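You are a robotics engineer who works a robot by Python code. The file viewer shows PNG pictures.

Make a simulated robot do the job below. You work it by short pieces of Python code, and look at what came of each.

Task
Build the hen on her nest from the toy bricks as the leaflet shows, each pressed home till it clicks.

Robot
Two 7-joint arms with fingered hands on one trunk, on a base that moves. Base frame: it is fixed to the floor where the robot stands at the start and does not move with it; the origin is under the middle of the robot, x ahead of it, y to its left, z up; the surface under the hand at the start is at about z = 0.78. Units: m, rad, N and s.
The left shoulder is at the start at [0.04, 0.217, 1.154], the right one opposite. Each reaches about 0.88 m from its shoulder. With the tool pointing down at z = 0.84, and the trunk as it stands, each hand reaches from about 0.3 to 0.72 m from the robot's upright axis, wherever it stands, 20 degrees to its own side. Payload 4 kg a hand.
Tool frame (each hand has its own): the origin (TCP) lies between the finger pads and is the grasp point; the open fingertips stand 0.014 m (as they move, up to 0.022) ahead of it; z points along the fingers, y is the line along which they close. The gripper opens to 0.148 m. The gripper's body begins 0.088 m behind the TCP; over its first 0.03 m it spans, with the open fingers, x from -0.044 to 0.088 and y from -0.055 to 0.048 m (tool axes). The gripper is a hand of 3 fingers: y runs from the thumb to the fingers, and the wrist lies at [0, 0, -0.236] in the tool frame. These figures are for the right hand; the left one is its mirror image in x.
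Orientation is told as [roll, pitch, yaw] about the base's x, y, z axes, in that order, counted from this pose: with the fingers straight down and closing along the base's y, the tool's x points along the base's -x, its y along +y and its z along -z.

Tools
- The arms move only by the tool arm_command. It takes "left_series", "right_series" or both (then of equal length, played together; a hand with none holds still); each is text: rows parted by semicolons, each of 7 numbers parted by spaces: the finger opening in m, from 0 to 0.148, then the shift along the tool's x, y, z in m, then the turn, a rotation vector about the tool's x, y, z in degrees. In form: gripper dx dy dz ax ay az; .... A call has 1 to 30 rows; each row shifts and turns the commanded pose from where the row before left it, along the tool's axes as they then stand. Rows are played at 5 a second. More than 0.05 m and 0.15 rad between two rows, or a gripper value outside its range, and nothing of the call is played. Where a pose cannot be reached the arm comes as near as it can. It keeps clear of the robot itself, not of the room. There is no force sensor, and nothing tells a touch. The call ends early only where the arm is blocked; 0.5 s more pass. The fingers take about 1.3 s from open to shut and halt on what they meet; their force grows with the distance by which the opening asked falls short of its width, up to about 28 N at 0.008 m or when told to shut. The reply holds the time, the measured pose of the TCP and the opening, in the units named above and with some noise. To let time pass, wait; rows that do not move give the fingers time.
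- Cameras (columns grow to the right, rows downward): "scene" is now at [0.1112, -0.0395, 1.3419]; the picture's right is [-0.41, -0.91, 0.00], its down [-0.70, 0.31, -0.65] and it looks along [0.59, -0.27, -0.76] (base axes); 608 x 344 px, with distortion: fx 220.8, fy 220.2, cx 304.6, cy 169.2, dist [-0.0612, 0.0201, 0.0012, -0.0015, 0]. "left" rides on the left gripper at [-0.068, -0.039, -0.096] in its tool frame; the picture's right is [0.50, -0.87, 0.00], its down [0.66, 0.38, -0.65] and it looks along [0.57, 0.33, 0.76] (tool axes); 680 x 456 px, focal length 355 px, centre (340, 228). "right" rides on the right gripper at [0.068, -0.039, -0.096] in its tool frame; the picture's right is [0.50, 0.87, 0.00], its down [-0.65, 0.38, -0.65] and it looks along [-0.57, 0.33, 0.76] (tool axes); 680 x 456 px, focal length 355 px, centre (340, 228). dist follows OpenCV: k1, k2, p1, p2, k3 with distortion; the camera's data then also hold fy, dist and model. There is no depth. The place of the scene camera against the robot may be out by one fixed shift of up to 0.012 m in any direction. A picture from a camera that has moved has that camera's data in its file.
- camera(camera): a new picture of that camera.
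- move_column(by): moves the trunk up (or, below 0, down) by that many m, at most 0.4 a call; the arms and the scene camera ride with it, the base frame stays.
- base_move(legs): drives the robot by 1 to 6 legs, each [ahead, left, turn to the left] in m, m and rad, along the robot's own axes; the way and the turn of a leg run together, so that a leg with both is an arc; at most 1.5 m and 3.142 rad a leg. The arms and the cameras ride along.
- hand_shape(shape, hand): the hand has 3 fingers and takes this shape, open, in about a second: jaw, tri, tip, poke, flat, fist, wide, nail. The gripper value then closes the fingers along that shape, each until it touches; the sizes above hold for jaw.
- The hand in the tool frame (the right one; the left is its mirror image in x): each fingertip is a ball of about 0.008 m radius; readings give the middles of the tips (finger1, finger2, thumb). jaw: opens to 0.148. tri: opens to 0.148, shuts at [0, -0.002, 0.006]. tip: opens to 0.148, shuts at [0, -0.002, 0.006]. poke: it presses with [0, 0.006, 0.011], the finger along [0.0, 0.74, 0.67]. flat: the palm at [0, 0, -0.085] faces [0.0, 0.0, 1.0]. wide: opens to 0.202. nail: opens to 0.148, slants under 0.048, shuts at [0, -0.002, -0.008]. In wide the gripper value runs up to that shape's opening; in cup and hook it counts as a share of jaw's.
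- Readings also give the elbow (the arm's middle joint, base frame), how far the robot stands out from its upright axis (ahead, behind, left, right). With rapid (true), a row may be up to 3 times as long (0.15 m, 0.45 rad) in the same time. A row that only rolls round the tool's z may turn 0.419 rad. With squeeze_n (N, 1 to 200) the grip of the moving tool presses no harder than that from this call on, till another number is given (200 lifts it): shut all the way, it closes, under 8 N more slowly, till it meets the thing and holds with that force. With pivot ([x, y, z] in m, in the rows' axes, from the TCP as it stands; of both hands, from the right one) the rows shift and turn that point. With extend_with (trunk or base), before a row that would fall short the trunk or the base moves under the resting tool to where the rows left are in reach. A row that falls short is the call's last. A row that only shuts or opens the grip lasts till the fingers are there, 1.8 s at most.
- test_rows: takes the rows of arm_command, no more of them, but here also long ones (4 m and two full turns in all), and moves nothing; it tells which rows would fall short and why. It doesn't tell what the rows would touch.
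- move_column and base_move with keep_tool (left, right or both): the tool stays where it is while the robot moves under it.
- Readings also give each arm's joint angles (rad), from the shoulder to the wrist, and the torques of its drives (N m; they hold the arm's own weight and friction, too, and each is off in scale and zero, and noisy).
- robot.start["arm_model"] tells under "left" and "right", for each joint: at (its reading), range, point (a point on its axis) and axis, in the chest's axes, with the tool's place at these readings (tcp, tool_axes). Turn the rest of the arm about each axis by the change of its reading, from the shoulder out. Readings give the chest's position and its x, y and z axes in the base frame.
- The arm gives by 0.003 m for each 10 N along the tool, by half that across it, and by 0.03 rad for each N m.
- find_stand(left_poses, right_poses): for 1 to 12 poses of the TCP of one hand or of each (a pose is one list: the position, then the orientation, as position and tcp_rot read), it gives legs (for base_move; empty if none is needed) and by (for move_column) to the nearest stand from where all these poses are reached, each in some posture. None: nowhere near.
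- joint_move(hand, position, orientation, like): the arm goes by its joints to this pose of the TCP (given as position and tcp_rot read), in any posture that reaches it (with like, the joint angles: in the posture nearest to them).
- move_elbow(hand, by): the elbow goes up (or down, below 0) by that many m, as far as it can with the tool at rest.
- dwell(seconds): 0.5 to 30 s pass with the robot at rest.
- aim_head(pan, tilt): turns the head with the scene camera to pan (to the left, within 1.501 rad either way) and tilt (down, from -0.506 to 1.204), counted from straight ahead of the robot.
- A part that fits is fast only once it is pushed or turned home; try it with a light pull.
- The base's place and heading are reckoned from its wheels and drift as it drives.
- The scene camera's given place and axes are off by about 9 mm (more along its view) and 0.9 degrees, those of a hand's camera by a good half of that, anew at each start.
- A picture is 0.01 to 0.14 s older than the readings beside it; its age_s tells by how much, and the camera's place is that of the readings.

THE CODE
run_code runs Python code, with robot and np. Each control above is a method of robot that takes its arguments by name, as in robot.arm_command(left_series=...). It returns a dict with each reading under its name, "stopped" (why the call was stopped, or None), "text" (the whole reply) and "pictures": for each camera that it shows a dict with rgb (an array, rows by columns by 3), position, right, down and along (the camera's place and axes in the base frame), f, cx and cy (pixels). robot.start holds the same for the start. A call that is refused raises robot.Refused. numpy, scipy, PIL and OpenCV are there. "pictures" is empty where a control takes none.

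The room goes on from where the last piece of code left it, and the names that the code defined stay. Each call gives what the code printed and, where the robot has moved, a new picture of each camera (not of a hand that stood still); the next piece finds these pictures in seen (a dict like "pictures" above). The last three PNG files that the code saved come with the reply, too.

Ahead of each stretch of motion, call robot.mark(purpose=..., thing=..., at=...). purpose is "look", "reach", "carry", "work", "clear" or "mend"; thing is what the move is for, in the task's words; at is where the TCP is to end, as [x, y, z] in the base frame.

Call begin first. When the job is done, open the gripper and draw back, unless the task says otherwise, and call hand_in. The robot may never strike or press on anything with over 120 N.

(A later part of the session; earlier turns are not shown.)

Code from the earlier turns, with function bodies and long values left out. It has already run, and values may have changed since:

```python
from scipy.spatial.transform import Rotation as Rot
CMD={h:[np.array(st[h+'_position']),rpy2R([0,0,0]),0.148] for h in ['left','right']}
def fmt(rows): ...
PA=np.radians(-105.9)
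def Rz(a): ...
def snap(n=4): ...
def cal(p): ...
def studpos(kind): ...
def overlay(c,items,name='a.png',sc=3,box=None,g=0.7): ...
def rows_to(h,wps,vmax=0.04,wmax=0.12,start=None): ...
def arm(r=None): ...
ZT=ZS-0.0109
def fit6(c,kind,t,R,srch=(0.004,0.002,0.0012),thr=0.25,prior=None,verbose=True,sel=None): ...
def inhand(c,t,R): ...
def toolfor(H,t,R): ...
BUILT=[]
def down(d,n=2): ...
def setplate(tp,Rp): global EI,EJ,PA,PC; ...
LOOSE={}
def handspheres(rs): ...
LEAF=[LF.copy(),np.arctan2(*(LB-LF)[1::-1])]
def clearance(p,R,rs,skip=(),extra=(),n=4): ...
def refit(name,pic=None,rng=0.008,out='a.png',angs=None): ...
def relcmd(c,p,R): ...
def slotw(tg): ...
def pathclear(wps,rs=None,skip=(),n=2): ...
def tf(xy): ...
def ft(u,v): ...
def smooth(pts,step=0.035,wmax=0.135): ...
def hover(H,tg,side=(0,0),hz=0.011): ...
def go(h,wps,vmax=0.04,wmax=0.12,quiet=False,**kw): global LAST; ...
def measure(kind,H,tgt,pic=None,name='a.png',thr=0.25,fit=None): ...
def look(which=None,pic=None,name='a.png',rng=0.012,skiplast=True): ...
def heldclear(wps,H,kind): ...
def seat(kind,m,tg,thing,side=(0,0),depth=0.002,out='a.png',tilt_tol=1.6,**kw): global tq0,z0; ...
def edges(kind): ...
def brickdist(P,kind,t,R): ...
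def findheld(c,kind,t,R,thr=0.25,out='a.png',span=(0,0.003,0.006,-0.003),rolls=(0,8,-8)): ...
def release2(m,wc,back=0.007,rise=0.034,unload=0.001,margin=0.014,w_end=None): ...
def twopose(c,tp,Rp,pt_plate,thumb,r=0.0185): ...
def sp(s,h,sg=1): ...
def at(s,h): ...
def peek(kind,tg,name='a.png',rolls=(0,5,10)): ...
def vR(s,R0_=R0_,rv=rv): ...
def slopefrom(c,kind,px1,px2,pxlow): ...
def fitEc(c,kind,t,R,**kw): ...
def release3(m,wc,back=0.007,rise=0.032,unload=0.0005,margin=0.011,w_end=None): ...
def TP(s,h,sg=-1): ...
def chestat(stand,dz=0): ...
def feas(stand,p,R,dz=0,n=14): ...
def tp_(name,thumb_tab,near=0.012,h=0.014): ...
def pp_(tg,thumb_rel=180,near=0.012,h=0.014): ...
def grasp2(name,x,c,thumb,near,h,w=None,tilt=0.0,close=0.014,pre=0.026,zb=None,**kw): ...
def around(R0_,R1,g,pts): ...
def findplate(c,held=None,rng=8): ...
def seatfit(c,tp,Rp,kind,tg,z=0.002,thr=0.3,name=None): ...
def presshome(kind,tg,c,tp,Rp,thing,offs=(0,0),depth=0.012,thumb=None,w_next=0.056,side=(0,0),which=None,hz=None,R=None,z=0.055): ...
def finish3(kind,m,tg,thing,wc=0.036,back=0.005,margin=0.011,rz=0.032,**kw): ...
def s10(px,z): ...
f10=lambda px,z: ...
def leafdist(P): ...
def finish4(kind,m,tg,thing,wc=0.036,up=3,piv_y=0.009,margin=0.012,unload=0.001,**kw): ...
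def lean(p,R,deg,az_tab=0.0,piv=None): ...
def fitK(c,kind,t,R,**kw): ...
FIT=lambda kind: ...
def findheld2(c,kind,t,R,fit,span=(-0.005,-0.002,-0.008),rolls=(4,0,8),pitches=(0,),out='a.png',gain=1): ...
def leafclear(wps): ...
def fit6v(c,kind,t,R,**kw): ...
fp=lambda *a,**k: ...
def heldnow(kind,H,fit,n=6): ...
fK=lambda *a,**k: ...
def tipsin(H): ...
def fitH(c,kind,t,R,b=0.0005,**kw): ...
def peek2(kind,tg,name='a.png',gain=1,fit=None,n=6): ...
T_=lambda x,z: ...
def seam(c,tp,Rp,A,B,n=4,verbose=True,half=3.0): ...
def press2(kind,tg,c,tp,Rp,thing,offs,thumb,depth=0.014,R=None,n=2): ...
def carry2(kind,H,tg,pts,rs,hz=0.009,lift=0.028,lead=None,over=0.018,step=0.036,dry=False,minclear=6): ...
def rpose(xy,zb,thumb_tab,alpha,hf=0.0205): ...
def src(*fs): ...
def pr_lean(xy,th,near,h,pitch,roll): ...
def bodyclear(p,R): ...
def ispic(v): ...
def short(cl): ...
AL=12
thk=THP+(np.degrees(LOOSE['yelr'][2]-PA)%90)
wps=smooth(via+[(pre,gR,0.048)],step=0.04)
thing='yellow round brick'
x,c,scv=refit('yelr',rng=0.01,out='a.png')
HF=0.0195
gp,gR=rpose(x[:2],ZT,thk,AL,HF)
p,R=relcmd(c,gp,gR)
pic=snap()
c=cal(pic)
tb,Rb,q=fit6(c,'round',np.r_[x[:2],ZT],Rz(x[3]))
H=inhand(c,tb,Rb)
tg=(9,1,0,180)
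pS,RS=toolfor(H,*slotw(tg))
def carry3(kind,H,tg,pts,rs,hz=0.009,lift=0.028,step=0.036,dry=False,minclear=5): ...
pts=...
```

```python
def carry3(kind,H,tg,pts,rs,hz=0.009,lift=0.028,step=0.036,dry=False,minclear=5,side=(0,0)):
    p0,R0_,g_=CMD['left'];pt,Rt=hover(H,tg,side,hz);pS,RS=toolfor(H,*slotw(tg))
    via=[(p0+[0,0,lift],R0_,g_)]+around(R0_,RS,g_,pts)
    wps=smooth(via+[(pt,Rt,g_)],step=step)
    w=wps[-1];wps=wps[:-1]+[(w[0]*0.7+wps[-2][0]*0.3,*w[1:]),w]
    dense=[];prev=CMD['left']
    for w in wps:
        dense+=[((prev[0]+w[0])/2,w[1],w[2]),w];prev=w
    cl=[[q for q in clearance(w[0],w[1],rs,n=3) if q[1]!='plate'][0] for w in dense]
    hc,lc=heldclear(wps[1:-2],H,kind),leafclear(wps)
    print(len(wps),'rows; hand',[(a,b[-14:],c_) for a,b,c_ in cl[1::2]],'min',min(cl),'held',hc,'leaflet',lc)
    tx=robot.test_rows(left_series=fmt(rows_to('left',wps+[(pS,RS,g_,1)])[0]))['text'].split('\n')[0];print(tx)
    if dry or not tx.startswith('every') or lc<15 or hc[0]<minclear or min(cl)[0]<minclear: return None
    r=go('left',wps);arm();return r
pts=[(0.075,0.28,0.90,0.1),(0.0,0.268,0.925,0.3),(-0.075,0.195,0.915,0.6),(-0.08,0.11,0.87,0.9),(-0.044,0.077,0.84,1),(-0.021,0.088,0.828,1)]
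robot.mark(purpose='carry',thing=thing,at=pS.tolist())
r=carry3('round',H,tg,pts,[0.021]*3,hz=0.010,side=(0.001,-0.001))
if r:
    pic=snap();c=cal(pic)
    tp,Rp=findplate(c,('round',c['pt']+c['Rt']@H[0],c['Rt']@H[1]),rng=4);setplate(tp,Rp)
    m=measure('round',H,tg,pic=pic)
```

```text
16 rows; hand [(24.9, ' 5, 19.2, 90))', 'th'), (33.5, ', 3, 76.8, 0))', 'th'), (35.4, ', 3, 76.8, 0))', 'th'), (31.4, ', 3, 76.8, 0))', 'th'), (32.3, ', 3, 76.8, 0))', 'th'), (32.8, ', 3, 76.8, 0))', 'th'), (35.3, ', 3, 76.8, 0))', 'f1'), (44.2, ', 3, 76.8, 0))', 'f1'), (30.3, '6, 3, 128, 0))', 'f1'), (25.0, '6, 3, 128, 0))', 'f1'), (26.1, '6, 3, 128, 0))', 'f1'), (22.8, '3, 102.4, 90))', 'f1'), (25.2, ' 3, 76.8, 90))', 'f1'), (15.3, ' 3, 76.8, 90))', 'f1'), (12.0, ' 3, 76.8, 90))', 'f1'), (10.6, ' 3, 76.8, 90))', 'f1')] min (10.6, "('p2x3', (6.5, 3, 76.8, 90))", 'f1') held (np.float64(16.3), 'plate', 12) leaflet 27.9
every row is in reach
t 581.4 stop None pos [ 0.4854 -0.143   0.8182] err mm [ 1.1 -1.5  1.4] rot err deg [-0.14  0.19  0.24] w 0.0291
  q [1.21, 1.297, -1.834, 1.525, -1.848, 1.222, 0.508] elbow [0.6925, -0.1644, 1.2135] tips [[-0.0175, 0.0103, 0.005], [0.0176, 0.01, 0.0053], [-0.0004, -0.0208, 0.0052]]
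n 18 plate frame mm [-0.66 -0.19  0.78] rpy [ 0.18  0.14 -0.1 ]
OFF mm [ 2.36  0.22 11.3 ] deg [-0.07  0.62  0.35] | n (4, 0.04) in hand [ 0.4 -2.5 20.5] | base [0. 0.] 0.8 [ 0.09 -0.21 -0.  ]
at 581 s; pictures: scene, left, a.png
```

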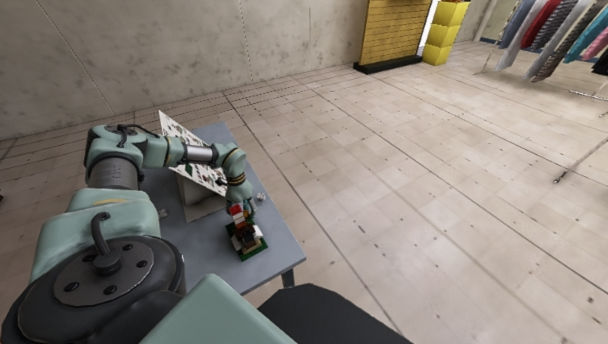

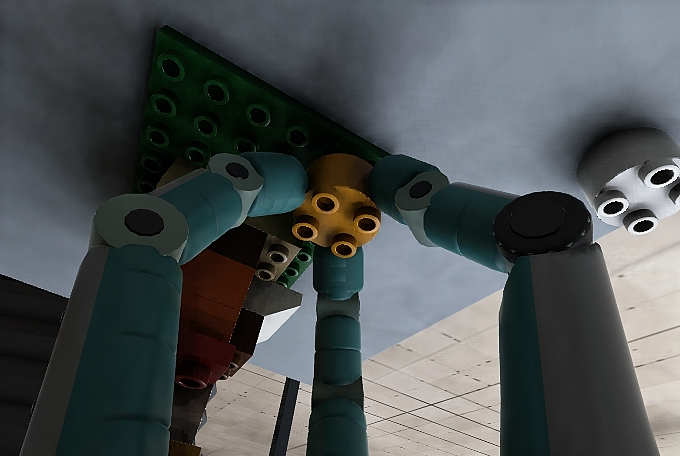

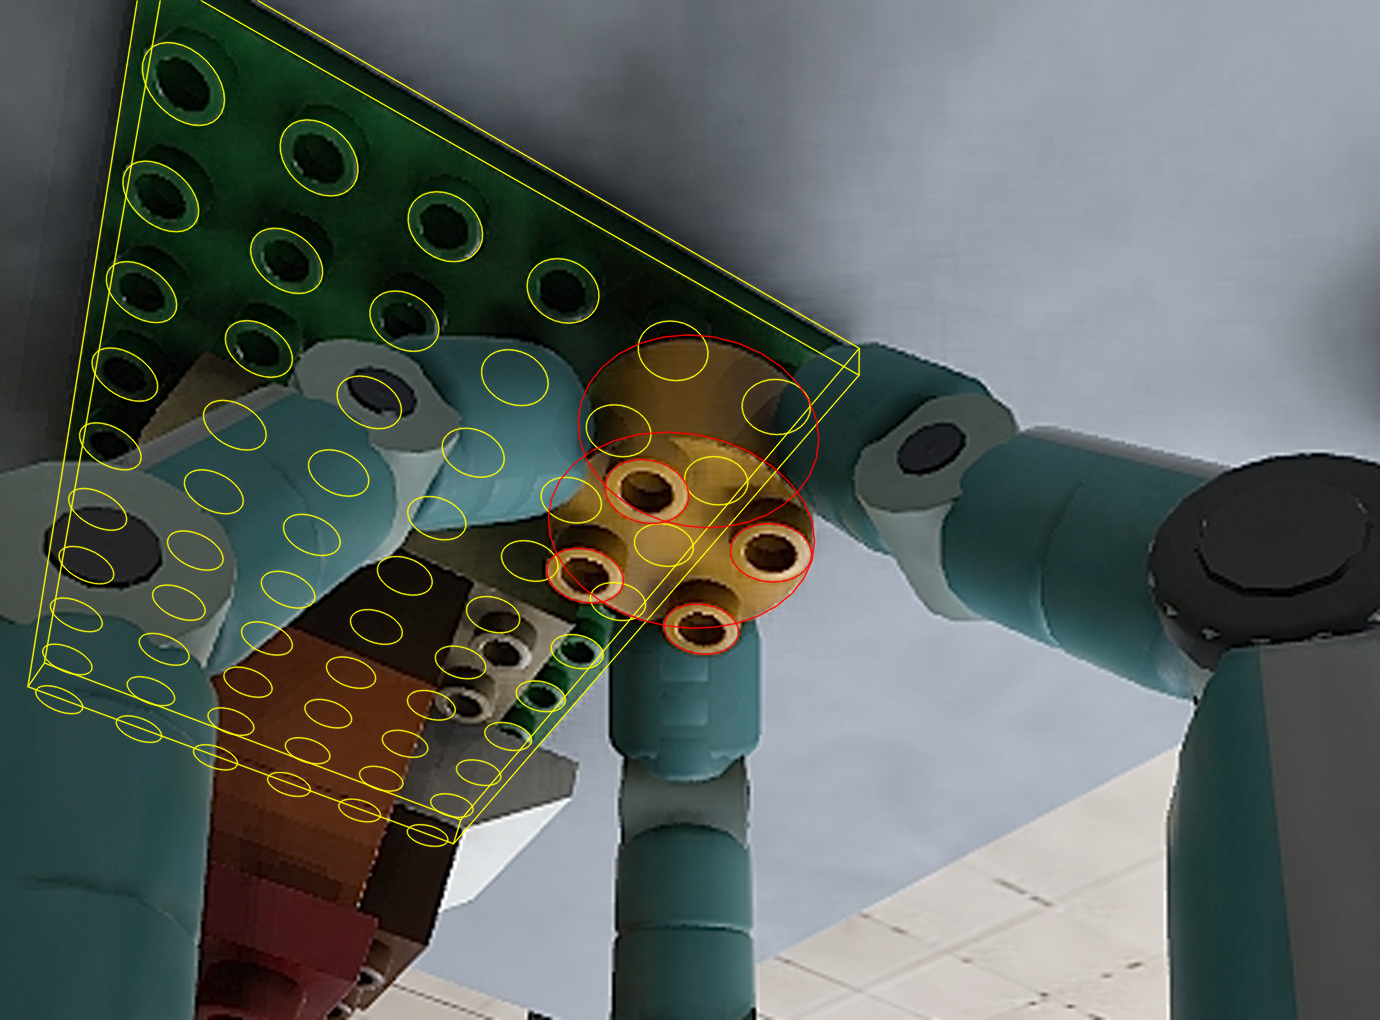

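```python
m,ok=seat('round',m,tg,thing,depth=0.001)
print(ok,m['e'],m['er']);tipsin(m['H'])
```

```text
OFF mm [-0.26  0.89  4.43] deg [ 0.28  0.38 -0.2 ] | n (4, 0.08) in hand [ 0.5 -2.4 20.6] | base [ 1.4 -0.9] -0.8 [ 0.01 -0.09  0.  ]
  F [-1.3  0.6 -3.4]
OFF mm [-0.    0.08  3.57] deg [ 0.46  0.39 -0.05] | n (4, 0.03) in hand [ 0.4 -2.4 20.5] | base [-0.4  0.7] -0.1 [ 0.02  0.03 -0.29]
t 583.7 stop None pos [ 0.4851 -0.1393  0.8102] err mm [ 1.5 -0.3  4.5] rot err deg [-0.01  0.11  0.08] w 0.0294
  F [ -3.8  -0.5 -10.5] [ 7.33  3.23  4.3  -0.17 -0.09 -0.51 -0.04] [[-0.0175, 0.0103, 0.005], [0.0176, 0.01, 0.0053], [-0.0004, -0.0208, 0.0052]]
OFF mm [0.   0.13 3.11] deg [ 0.57 -0.02 -0.02] | n (4, 0.03) in hand [ 0.3 -2.2 20. ] | base [-0.5  1.2] 0.5 [-0.06 -0.05 -0.42]
True [0.005  0.1282 3.1107] [ 0.5736 -0.0159 -0.024 ]
tips in brick frame [[-0.3, -20.8, 16.3], [17.3, 9.6, 16.6], [-18.1, 9.6, 12.0]]
at 584 s; pictures: scene, left, a.png
```

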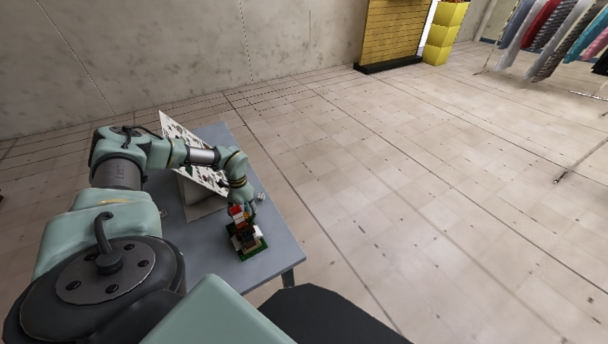

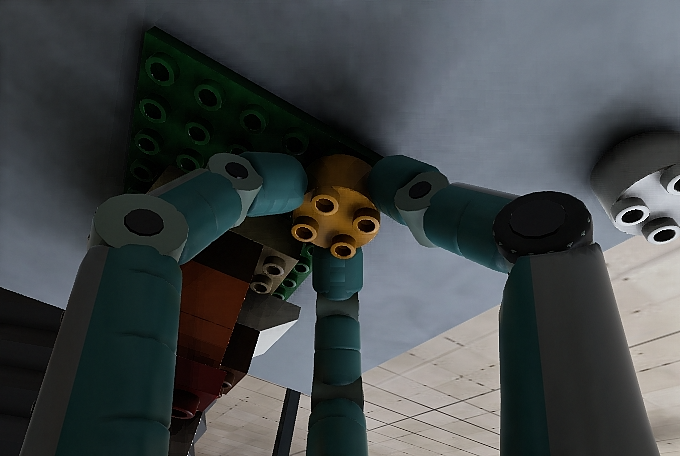

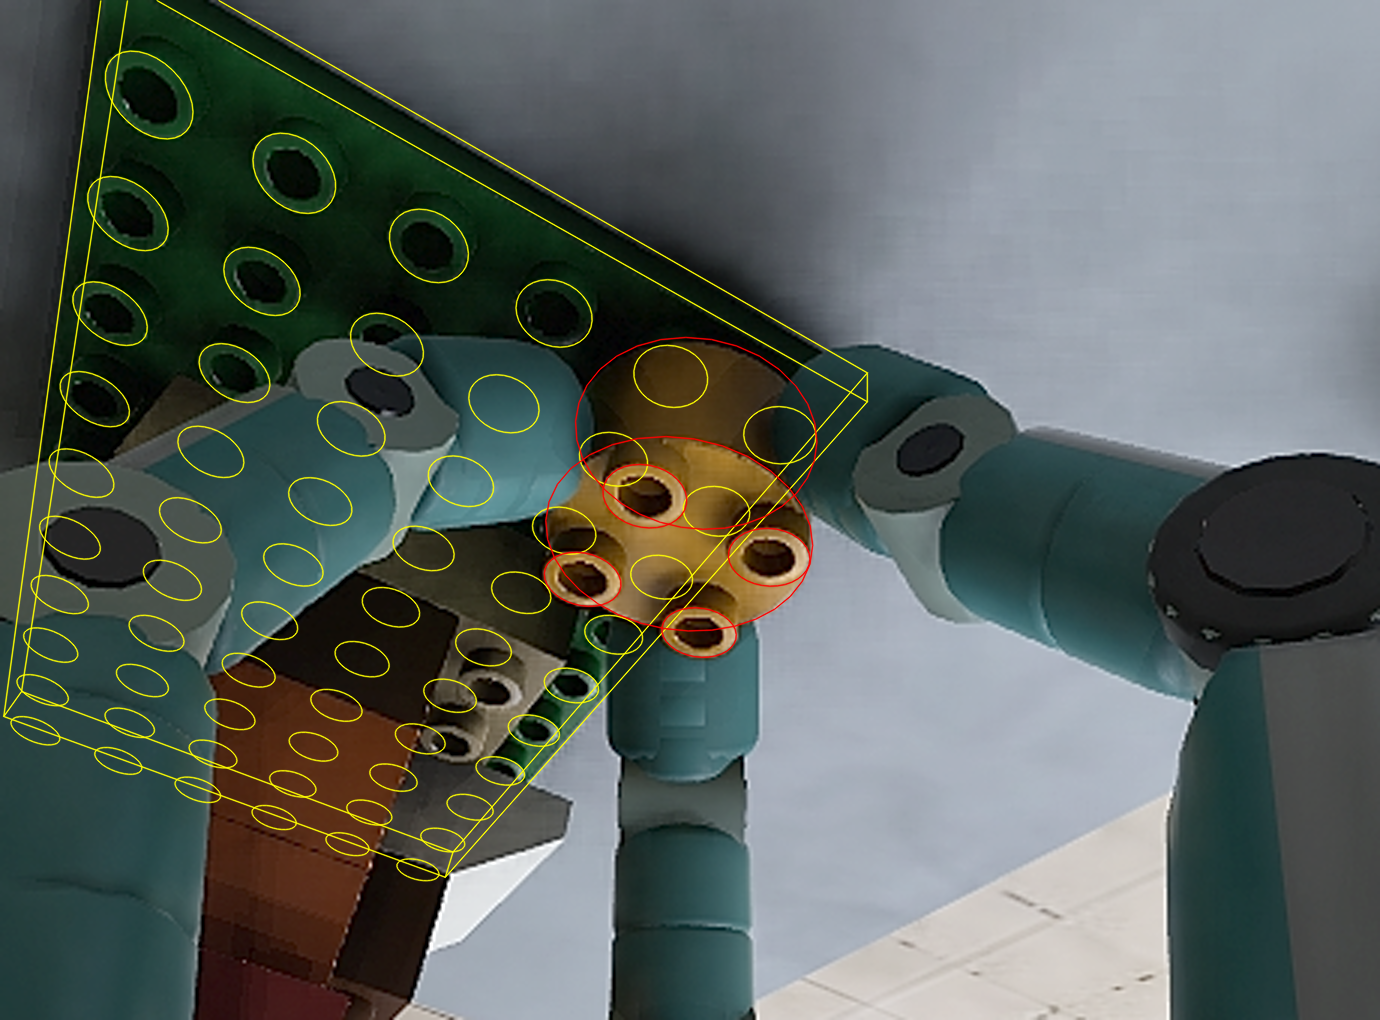

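```python
robot.mark(purpose='work',thing=thing,at=(m['c']['pt']-[0,0,0.003]).tolist())
down(0.0085,3)
m=measure('round',m['H'],tg);tipsin(m['H'])
```

```text
t 584.8 stop None pos [ 0.4846 -0.1393  0.8053] err mm [ 1.  -0.3  7.1] rot err deg [-0.13  0.23  0.25] w 0.0305
  F [ -2.9   3.7 -15.8] [ 5.1   1.09  2.62  1.46  0.1  -0.74 -0.14] [[-0.0192, 0.0108, 0.0059], [0.0179, 0.0118, 0.0048], [-0.0004, -0.0208, 0.0052]]
OFF mm [0.05 0.21 0.1 ] deg [ 0.28 -0.15 -0.19] | n (4, 0.04) in hand [-0.1 -1.8 19.1] | base [-0.1 -0. ] 0.4 [ 0.06 -0.17 -0.32]
tips in brick frame [[-0.5, -22.0, 14.5], [18.9, 9.6, 16.3], [-18.2, 10.1, 11.1]]
at 585 s; pictures: scene, left, a.png
```

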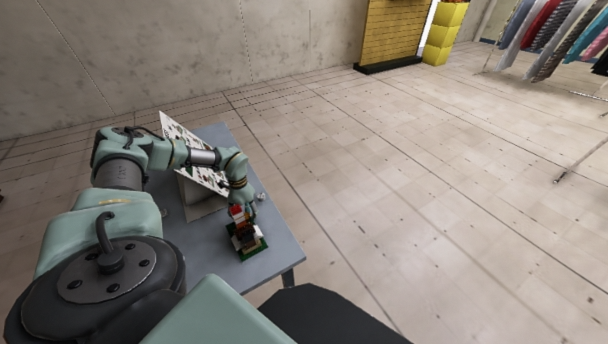

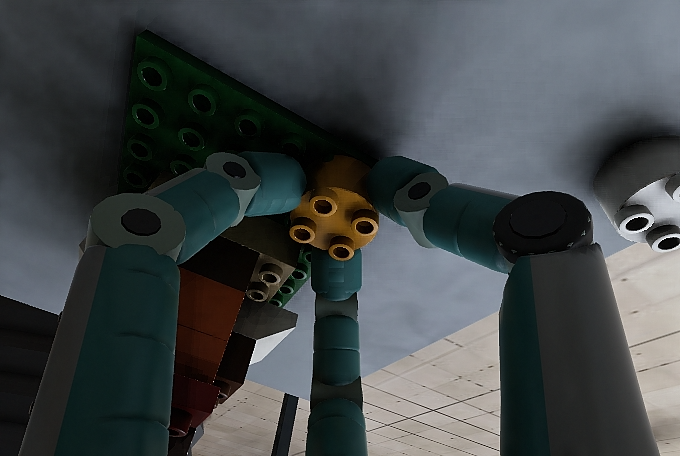

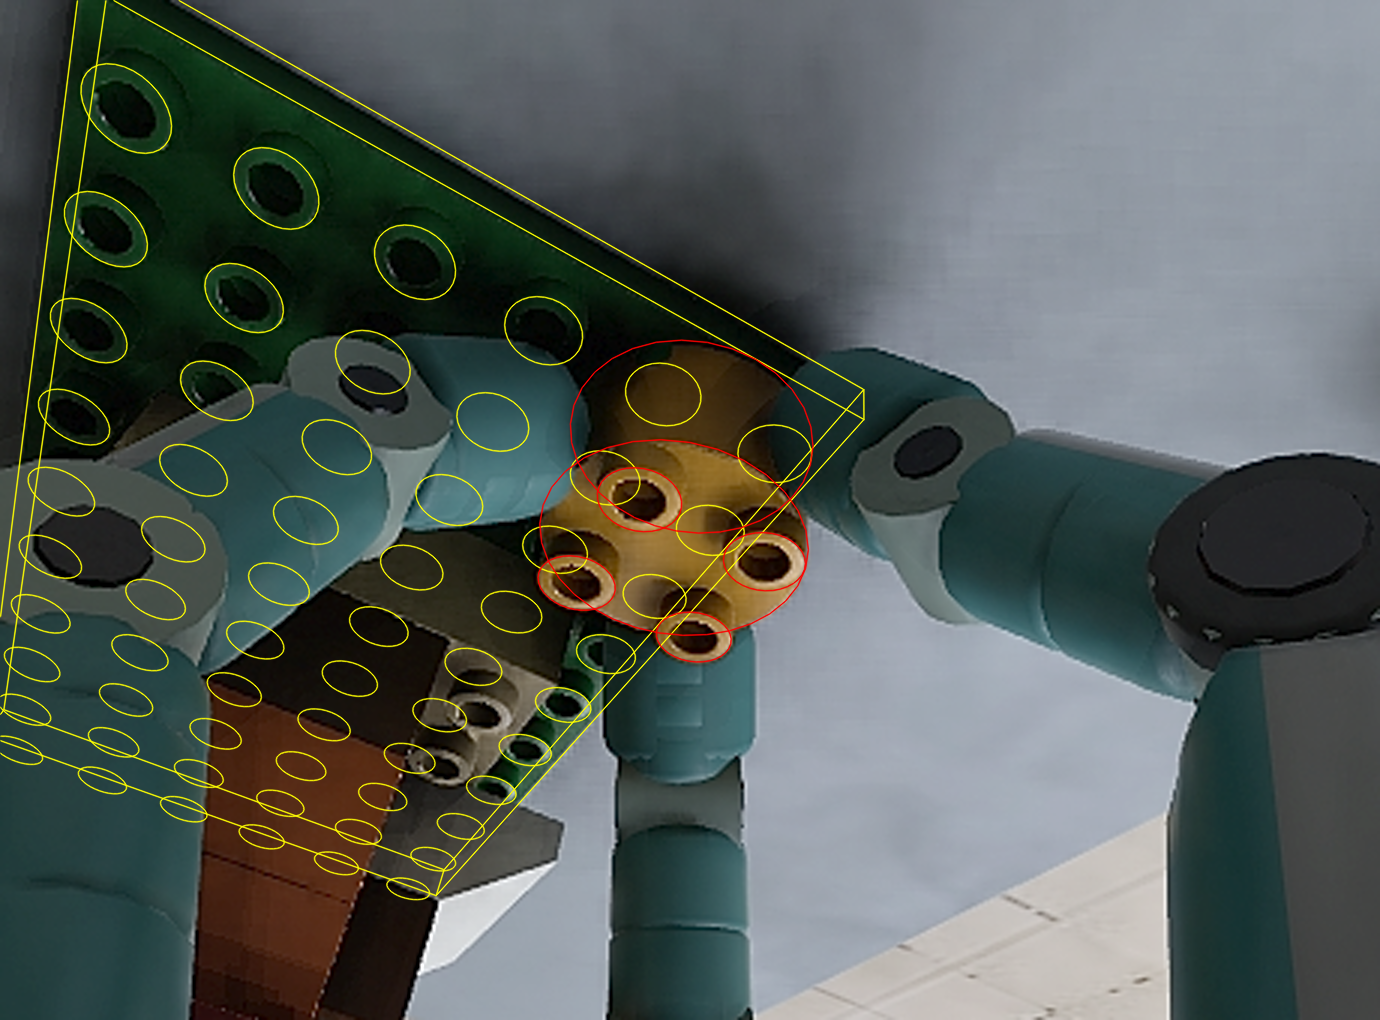

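```python
down(0.011,1)
m=measure('round',m['H'],tg,name=None);tipsin(m['H'])
setplate(m['tp'],m['Rp'])
BUILT.append(('round',tg))
AL=13;HF=0.020;THP=303
thk=THP+1.5+((np.degrees(LOOSE['egg'][2]-PA)+45)%90-45);print(thk)
gp,gR=rpose(LOOSE['egg'][1],ZT,thk,AL,HF)
print(short(clearance(gp,gR,[0.031]*3,skip=['egg'],n=5)))
```

```text
t 585.4 stop None pos [ 0.4845 -0.1393  0.805 ] err mm [ 0.9 -0.3  9.3] rot err deg [-0.21  0.23  0.13] w 0.0308
  F [ -4.    3.8 -19.1] [ 4.44  0.37  2.51  1.41  0.06 -0.89 -0.11] [[-0.0192, 0.0108, 0.0059], [0.0179, 0.0118, 0.0048], [-0.0004, -0.0208, 0.0052]]
OFF mm [-0.23 -0.09 -0.14] deg [ 0.06  0.01 -0.19] | n (4, 0.02) in hand [ 0.2 -1.6 19. ] | base [-0.  -0.1] 0.3 [ 0.09 -0.07 -0.28]
tips in brick frame [[-0.8, -22.1, 14.6], [18.6, 9.5, 16.1], [-18.4, 10.0, 11.0]]
304.3832621235033
[(41.1, 'leaflet', 'cam'), (41.9, "ound', (9, 1, 0, 180))", 'f1'), (67.3, "', (6.5, 3, 76.8, 90))", 'f1')]
at 585 s; pictures: scene
```

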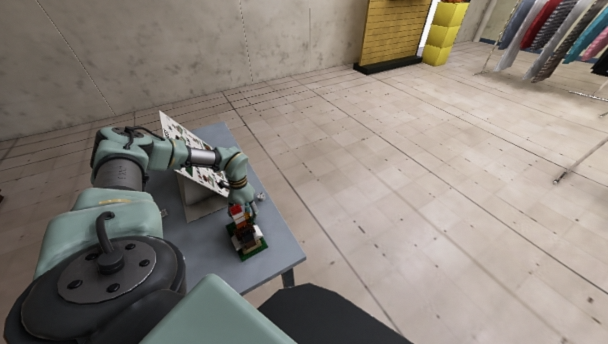

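```python
def releaseR(m,out,thing,wo=0.042):
    c=m['c'];p=CMD['left'][0].copy();p[2]=c['pt'][2]+0.0003;R=CMD['left'][1]
    o=Rz(PA)@np.r_[out,0]
    wps=[(p,R,0.024,1),(p,R,0.035,1),(p+[0,0,0.0005],R,wo,1),(p+[0,0,0.004]+o*0.1,R,wo,1),(p+[0,0,0.016]+o*0.3,R,wo,1),(p+[0,0,0.031]+o,R,0.046,1)]
    print([short(clearance(w[0],w[1],[w[2]/2+0.007]*3,n=5))[:2] for w in wps[2:]])
    robot.mark(purpose='clear',thing=thing,at=wps[-1][0].tolist())
    r=go('left',wps,squeeze_n=1);arm()
releaseR(m,(0.003,-0.003),thing)
c,tp,Rp,o=look();seatfit(c,tp,Rp,'round',tg,z=0.0003)
```

```text
[[(2.4, "ound', (9, 1, 0, 180))", 'f1'), (7.7, "('2x4', (6, 3, 0, 0))", 'f2')], [(2.1, "ound', (9, 1, 0, 180))", 'f1'), (8.1, "('2x4', (6, 3, 0, 0))", 'f2')], [(5.1, "ound', (9, 1, 0, 180))", 'th'), (9.5, "', (6.5, 3, 76.8, 90))", 'f1')], [(11.0, "', (6.5, 3, 76.8, 90))", 'f1'), (12.0, ', (6.5, 3, 102.4, 90))', 'f1')]]
t 587.8 stop None pos [ 0.4817 -0.1417  0.8377] err mm [ 1.7 -0.5  1.3] rot err deg [ 0.04 -0.01  0.08] w 0.0446
  q [1.278, 1.312, -1.861, 1.56, -1.871, 1.274, 0.506] elbow [0.6982, -0.1646, 1.226] tips [[-0.0265, 0.015, 0.0062], [0.0268, 0.0166, 0.0064], [-0.0004, -0.0313, 0.0053]]
structure n 19 plate frame mm [-1.16  0.49  0.38] rpy [ 0.06  0.13 -0.06]
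  round (9, 1, 0, 180) n 4 px 0.04 off [0.21 0.11 0.42] deg [ 0.15 -0.13 -0.15]
  seatfit round (9, 1, 0, 180) n 4 z 0.21 tilt [0. 0.] px [0.07 0.07 0.11 0.02]
at 588 s; pictures: scene, left, a.png
```

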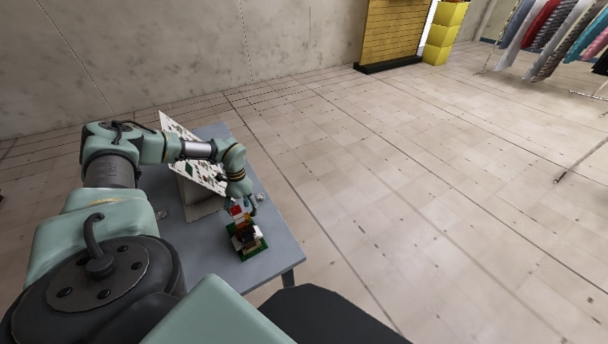

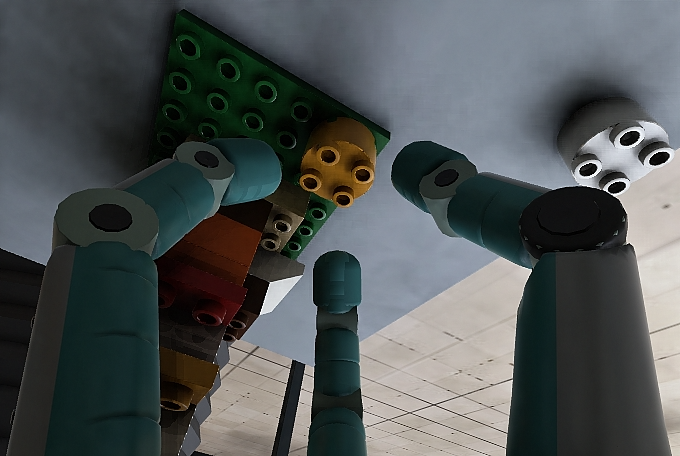

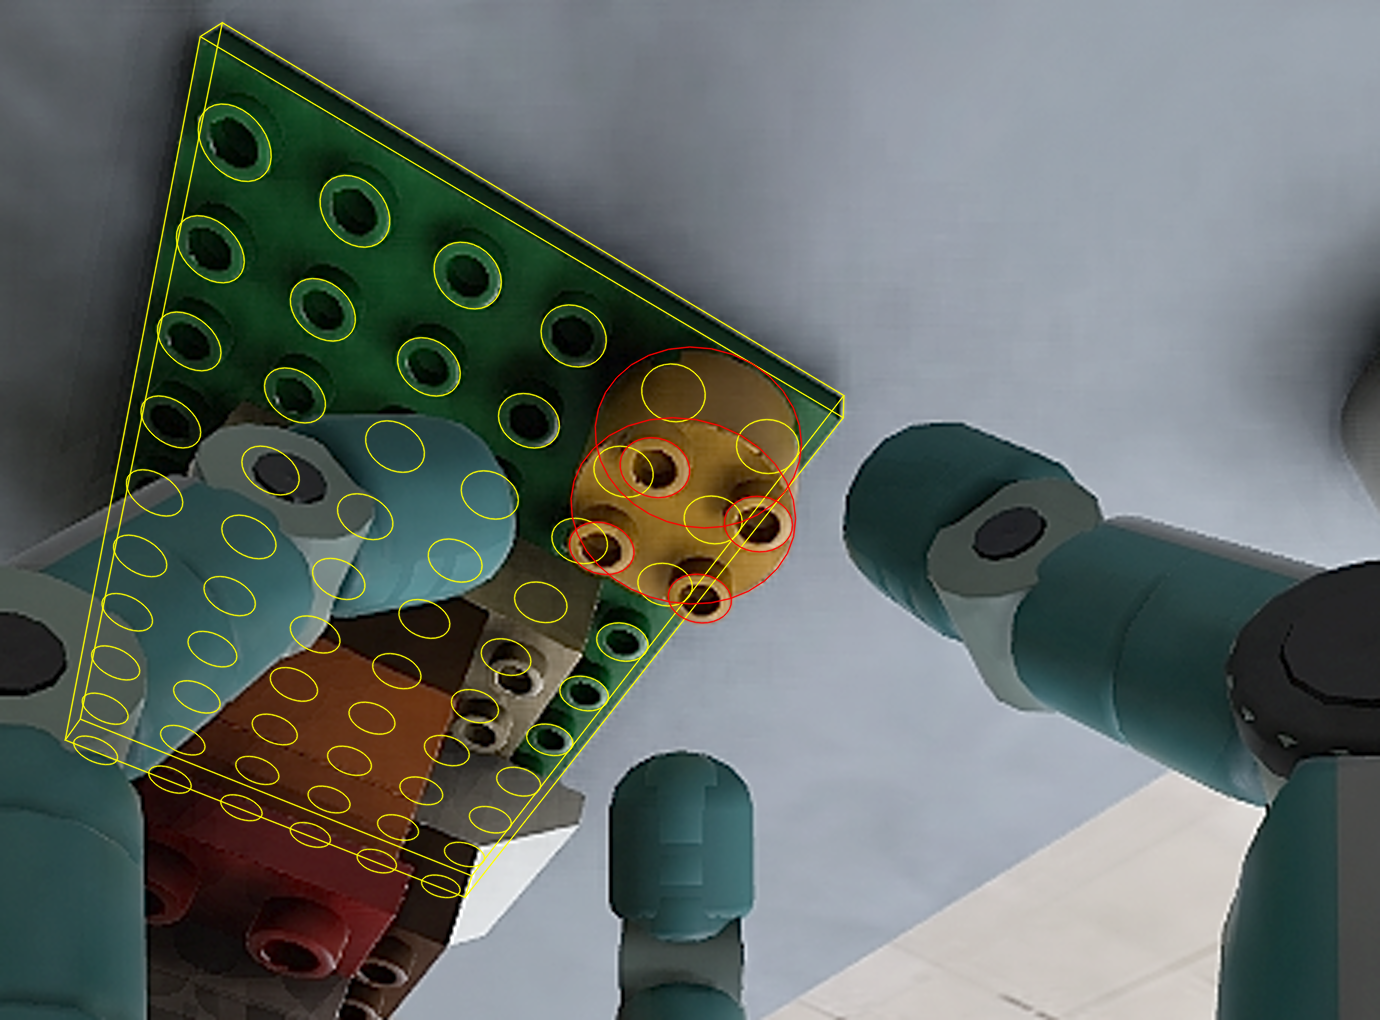

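```python
thing='white round brick'
p0,R0_,w0=CMD['left'];pre=gp+[0,0,0.034]
via=around(R0_,gR,0.048,[(-0.05,0.066,0.848,0.2),(-0.082,0.043,0.848,0.65)])
wps=smooth(via+[(pre,gR,0.048)],step=0.03)
pcl=pathclear(wps,n=4);print(len(wps),pcl,leafclear(wps))
tx=robot.test_rows(left_series=fmt(rows_to('left',wps+[(gp,gR,0.040,1)])[0]))['text'];print(tx)
if tx.startswith('every') and pcl[0][0]>8:
    robot.mark(purpose='reach',thing=thing,at=gp.tolist())
    r=go('left',wps);arm()
    x,c,scv=refit('egg',rng=0.01,out='a.png')
```

```text
9 [(16.3, 'egg', 'th', 8), (20.5, 'egg', 'th', 7), (22.8, "('p2x3', (6.5, 3, 76.8, 90))", 'f1', 0), (22.9, "('round', (9, 1, 0, 180))", 'f1', 0)] 54.3
every row is in reach
left fingertips at the last pose, as now bent (base frame): [[0.409, -0.156, 0.8], [0.357, -0.172, 0.801], [0.397, -0.207, 0.79]]
t 590.1 stop None pos [ 0.3883 -0.1791  0.8365] err mm [1.3 0.2 0.4] rot err deg [0.39 0.13 0.23] w 0.0463
  q [1.176, 1.147, -1.679, 1.094, -1.58, 1.257, 1.201] elbow [0.6429, -0.1465, 1.1968] tips [[-0.029, 0.0154, 0.0063], [0.0279, 0.0155, 0.0064], [0.0006, -0.0319, 0.006]]
fit [ 0.3842 -0.1786  0.8038] 78.66 n [4] rms px 0.05
egg score 0.62 moved mm [-2.5 -0.4] deg 2.3 dz 0.5
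at 590 s; pictures: scene, left, a.png
```

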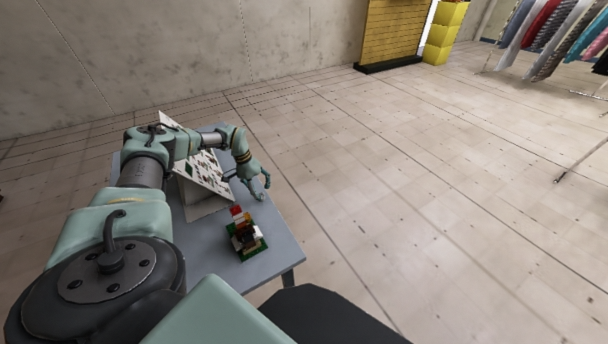

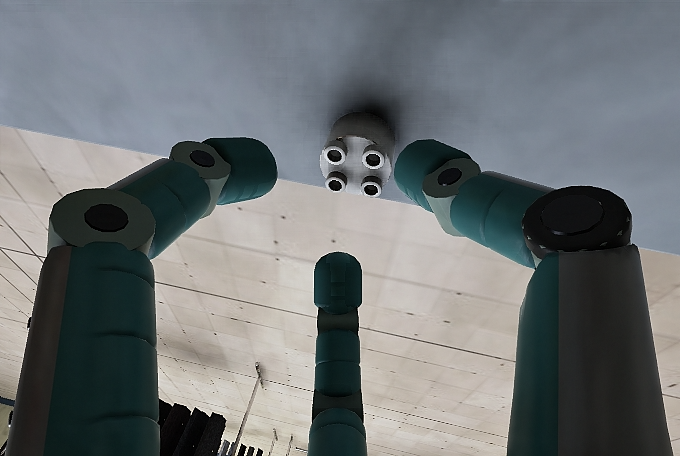

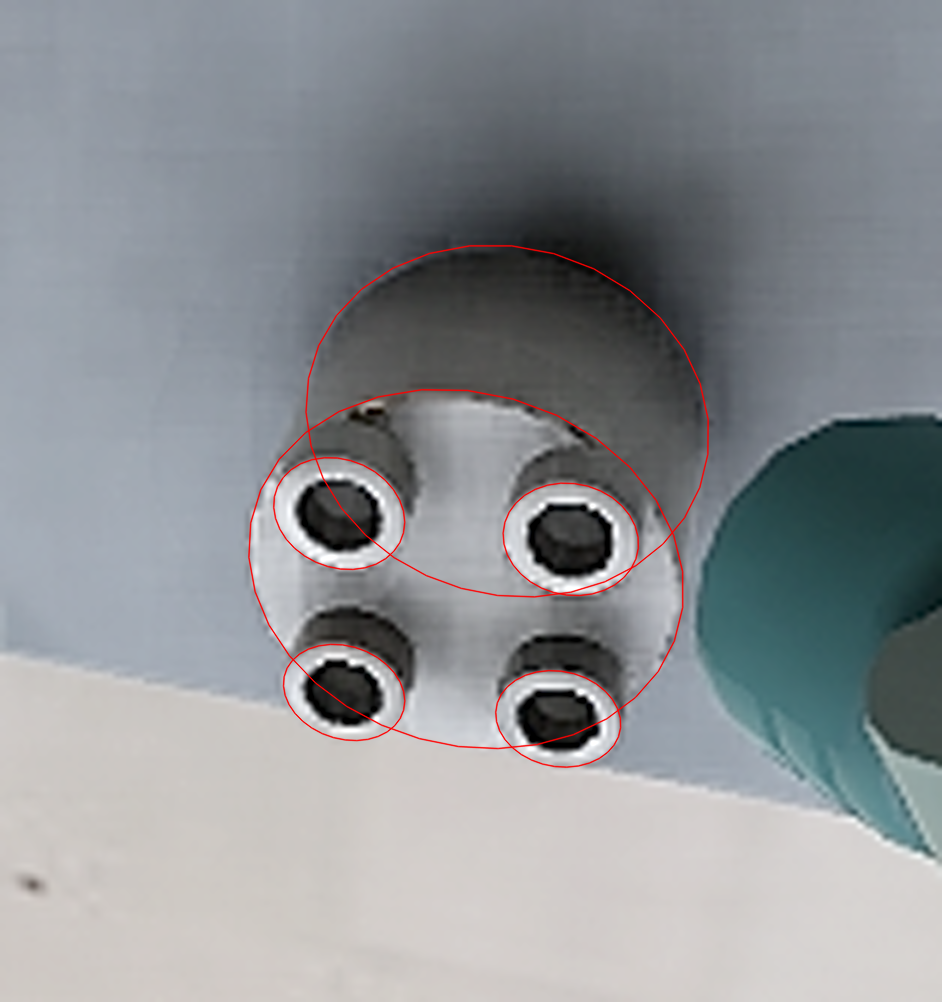

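```python
thk=THP+0.8+((np.degrees(x[3]-PA)+45)%90-45);print(thk)
gp,gR=rpose(x[:2],x[2]-studpos('round')[0,2]-0.0003,thk,AL,HF)
p,R=relcmd(c,gp,gR)
r=go('left',[(p+[0,0,0.022],R,0.048,1),(p+[0,0,0.010],R,0.046,1),(p+[0,0,0.003],R,0.043,1),(p,R,0.039,1),(p,R,0.012,1)],squeeze_n=16);arm()
pic=snap();c=cal(pic)
tb,Rb,q=fit6(c,'round',np.r_[x[:2],ZT],Rz(x[3]))
H=inhand(c,tb,Rb);print('in hand',H[0]*1000,'tb',tb,'tilt',Rot.from_matrix(Rz(x[3]).T@Rb).as_rotvec(degrees=True));tipsin(H)
overlay(c,[('round',tb,Rb,(255,0,0))],'a.png')
EGG=LOOSE.pop('egg');tg=(9,5,0,180)
pS,RS=toolfor(H,*slotw(tg));print('thumb',np.degrees(np.arctan2(-RS[1,1],-RS[0,1])-LEAF[1])%360,'lean',np.degrees(np.arccos(-RS[2,2])),tf(pS[:2]))
print(short(clearance(pS,RS,[0.021]*3,n=5)),short(clearance(pS,RS,[0.028]*3,n=5)))
for dz in(0.01,0.02,0.03,0.045):print(dz,short(clearance(pS+[0,0,dz],RS,[0.021]*3,n=5)),bodyclear(pS+[0,0,dz],RS))
```

```text
306.03282839940823
t 592.3 stop None pos [ 0.3839 -0.1808  0.8021] err mm [ 1.4 -1.1  0.9] rot err deg [ 0.13  0.37 -0.2 ] w 0.0278
  q [1.101, 1.08, -1.662, 0.993, -1.541, 1.196, 1.187] elbow [0.6275, -0.1378, 1.1776] tips [[-0.0189, 0.0105, 0.0049], [0.0178, 0.0103, 0.0051], [-0.0004, -0.0211, 0.0049]]
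round n 4 med px 0.03 max 0.03
in hand [-0.0289 -2.2218 21.7574] tb [ 0.382  -0.1787  0.7809] tilt [ 1.2323 -2.8393 -0.0907]
tips in brick frame [[18.1, -11.4, 18.6], [-0.8, 20.0, 18.7], [-18.2, -11.4, 13.4]]
thumb 303.30685555021034 lean 9.70185134399769 [0.0503 0.0999]
[(8.3, "('2x4', (6, 3, 0, 0))", 'f1'), (10.6, "', (6.5, 3, 76.8, 90))", 'f2'), (12.0, "ound', (9, 1, 0, 180))", 'f2')] [(7.2, "ound', (9, 1, 0, 180))", 'f2'), (7.5, "('2x4', (6, 3, 0, 0))", 'f1'), (10.5, "', (6.5, 3, 76.8, 90))", 'f2')]
0.01 [(9.8, "', (6.5, 3, 76.8, 90))", 'f2'), (10.8, "('2x4', (6, 3, 0, 0))", 'f1'), (12.7, ', (6.5, 3, 102.4, 90))', 'f2')] 36.7
0.02 [(9.1, "', (6.5, 3, 76.8, 90))", 'f2'), (11.3, ', (6.5, 3, 102.4, 90))', 'f2'), (16.7, "('2x4', (6, 3, 0, 0))", 'f1')] 37.7
0.03 [(8.6, "', (6.5, 3, 76.8, 90))", 'f2'), (9.9, ', (6.5, 3, 102.4, 90))', 'f2'), (21.4, "2x2', (6, 3, 38.4, 0))", 'f1')] 39.1
0.045 [(8.2, "', (6.5, 3, 76.8, 90))", 'f2'), (9.2, ', (6.5, 3, 102.4, 90))', 'f2'), (21.4, "2', (6, 3, 57.6, 180))", 'f1')] 42.0
at 592 s; pictures: scene, left, a.png
```

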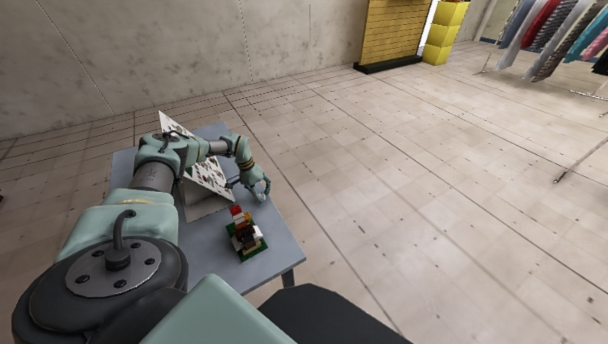

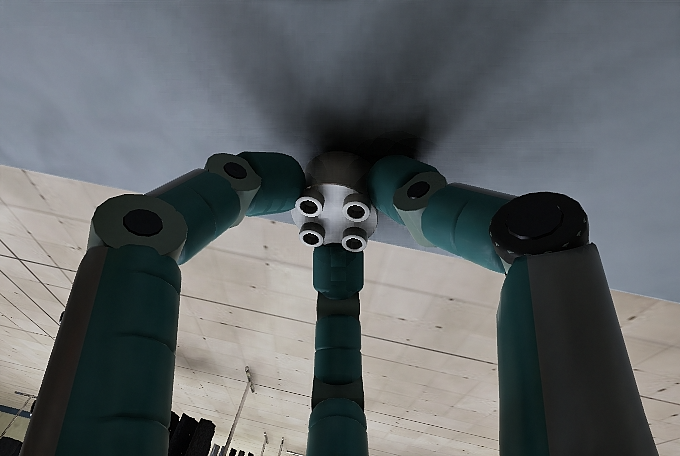

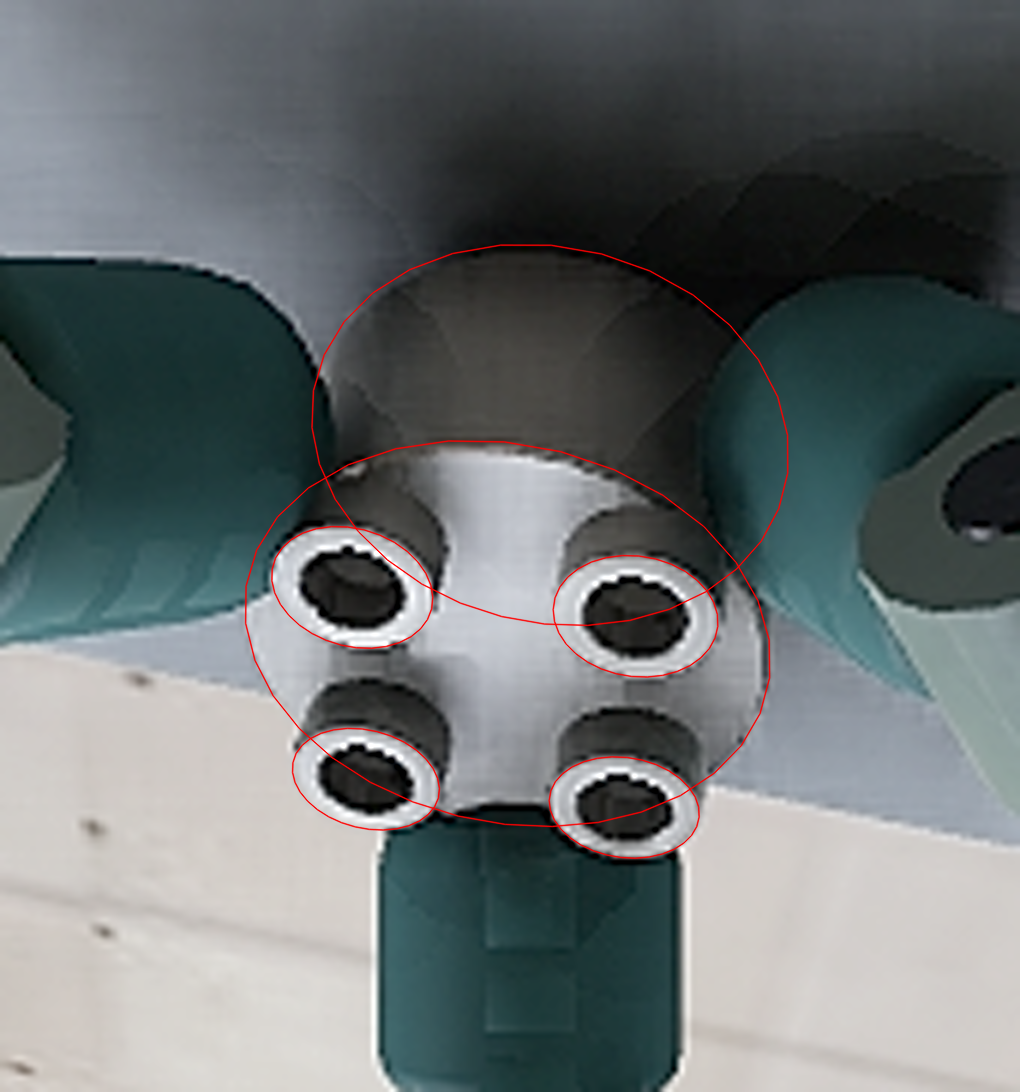

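```python
Sp=handspheres([0.021]*3)
Sp=np.r_[Sp,[[*(H[0]+H[1]@[a,b,0.004]),0.005,5] for a,b in[(0.012,0),(-0.012,0),(0,0.012),(0,-0.012),(0,0)]]]
OB=[(k,*slotw(t_)) for k,t_ in BUILT]
def cl2(p,R):
    P=Sp[:,:3]@R.T+p
    a=min((brickdist(P,k,t,Rb)-Sp[:,3]).min() for k,t,Rb in OB);b=(leafdist(P)-Sp[:,3]).min()
    return a*1000,b*1000
for z in(0.07,0.10,0.13,0.16):
    print('z',z)
    for v in(0.03,0.045,0.06,0.075,0.09):
        print('  v',v,' '.join('%3d/%3d'%cl2(np.r_[ft(u,v),ZT+z],RS) for u in(-0.06,-0.04,-0.02,0,0.02,0.04,0.06,0.08)))
```

```text
z 0.07
  v 0.03  45/ 39  36/ 24  34/ 10  35/  0  37/ -7  45/-17  58/-15  74/-24
  v 0.045  34/ 46  22/ 32  19/ 21  20/ 12  23/ -3  34/-14  49/-12  65/-18
  v 0.06  25/ 55   9/ 43   4/ 33   5/ 18  10/  4  24/  0  40/  2  50/ -3
  v 0.075  20/ 65   0/ 55  -9/ 40  -8/ 27   0/ 17  15/ 15  33/ 15  35/ 11
  v 0.09  19/ 76   0/ 62 -15/ 49 -16/ 39  -7/ 32  11/ 30  18/ 29  21/ 26
z 0.1
  v 0.03  53/ 54  44/ 38  41/ 23  42/  9  43/  0  49/ -7  60/-17  74/-16
  v 0.045  42/ 60  31/ 45  26/ 32  27/ 21  29/ 12  36/ -3  49/-14  65/-12
  v 0.06  34/ 68  20/ 54  12/ 43  13/ 33  14/ 17  24/  4  40/  0  50/  2
  v 0.075  24/ 77   9/ 65  -1/ 54  -1/ 39   0/ 26  15/ 17  33/ 15  35/ 14
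  v 0.09  19/ 87   0/ 76  -8/ 62 -12/ 49  -7/ 38   9/ 31  18/ 30  21/ 28
z 0.13
  v 0.03  62/ 70  55/ 54  51/ 38  51/ 22  52/  9  57/  0  66/ -8  78/-16
  v 0.045  50/ 75  42/ 59  38/ 45  39/ 31  40/ 20  44/ 11  54/ -4  68/-14
  v 0.06  39/ 81  29/ 67  26/ 54  26/ 42  27/ 32  32/ 16  43/  3  54/  0
  v 0.075  31/ 89  17/ 76  12/ 65  13/ 53  14/ 39  20/ 26  33/ 17  41/ 15
  v 0.09  26/ 99   8/ 87   0/ 75   0/ 61   1/ 48   9/ 38  20/ 31  29/ 30
z 0.16
  v 0.03  73/ 86  65/ 69  62/ 53  63/ 37  64/ 22  68/  8  76/  0  85/ -9
  v 0.045  61/ 90  52/ 74  50/ 59  50/ 44  51/ 31  55/ 20  64/ 10  73/ -4
  v 0.06  51/ 96  40/ 81  37/ 66  37/ 53  38/ 42  42/ 31  52/ 16  63/  3
  v 0.075  42/103  30/ 89  26/ 76  26/ 64  27/ 53  30/ 38  41/ 25  54/ 17
  v 0.09  37/111  21/ 98  15/ 87  15/ 75  16/ 61  19/ 48  34/ 37  40/ 31
at 592 s; pictures: none, as the robot has not moved
```

```python
pts=[(-0.065,0.038,ZT+0.11,0.3),(-0.005,0.053,ZT+0.14,0.7),(0.036,0.069,ZT+0.137,1),(0.061,0.089,ZT+0.108,1),(0.059,0.094,ZT+0.062,1)]
robot.mark(purpose='carry',thing=thing,at=pS.tolist())
r=carry3('round',H,tg,pts,[0.021]*3,hz=0.010,side=(0.001,0.001),step=0.028,minclear=8)
if r:
    pic=snap();c=cal(pic)
    tp,Rp=findplate(c,('round',c['pt']+c['Rt']@H[0],c['Rt']@H[1]),rng=4);setplate(tp,Rp)
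    m=measure('round',H,tg,pic=pic)
```

```text
13 rows; hand [(59.3, 'leaflet', 'cam'), (67.3, 'leaflet', 'cam'), (61.1, '3, 102.4, 90))', 'f1'), (50.8, '6, 3, 128, 0))', 'f1'), (42.0, '6, 3, 128, 0))', 'f1'), (36.6, '6, 3, 128, 0))', 'f1'), (29.5, '6, 3, 128, 0))', 'f1'), (25.1, 'leaflet', 'th'), (21.6, '3, 102.4, 90))', 'f2'), (17.2, ' 3, 76.8, 90))', 'f2'), (14.9, ' 3, 76.8, 90))', 'f2'), (12.0, ' 3, 76.8, 90))', 'f2'), (10.8, ' 3, 76.8, 90))', 'f2')] min (10.8, "('p2x3', (6.5, 3, 76.8, 90))", 'f2') held (np.float64(14.9), '(6.5, 3, 76.8, 90)', 8) leaflet 19.7
every row is in reach
t 595.5 stop None pos [ 0.5515 -0.1531  0.8188] err mm [2.3 2.  1. ] rot err deg [ 0.19 -0.04  0.06] w 0.0278
  q [1.119, 1.522, -1.861, 1.679, -1.712, 0.908, 1.529] elbow [0.7725, -0.1729, 1.239] tips [[-0.0189, 0.0105, 0.0049], [0.0178, 0.0103, 0.0051], [-0.0004, -0.0211, 0.0049]]
n 14 plate frame mm [ 2.   -0.43  0.07] rpy [ 0.05  0.04 -0.05]
  structure n 9 of 10 med px 0.33 max 1.25
OFF mm [-2.04  3.27 11.54] deg [-0.63  0.54 -1.4 ] | n (4, 0.01) in hand [-0.2 -2.2 21.6] | base [0. 0.] 0.1 [ 0.03 -0.06  0.  ]
at 595 s; pictures: scene, left, a.png
```

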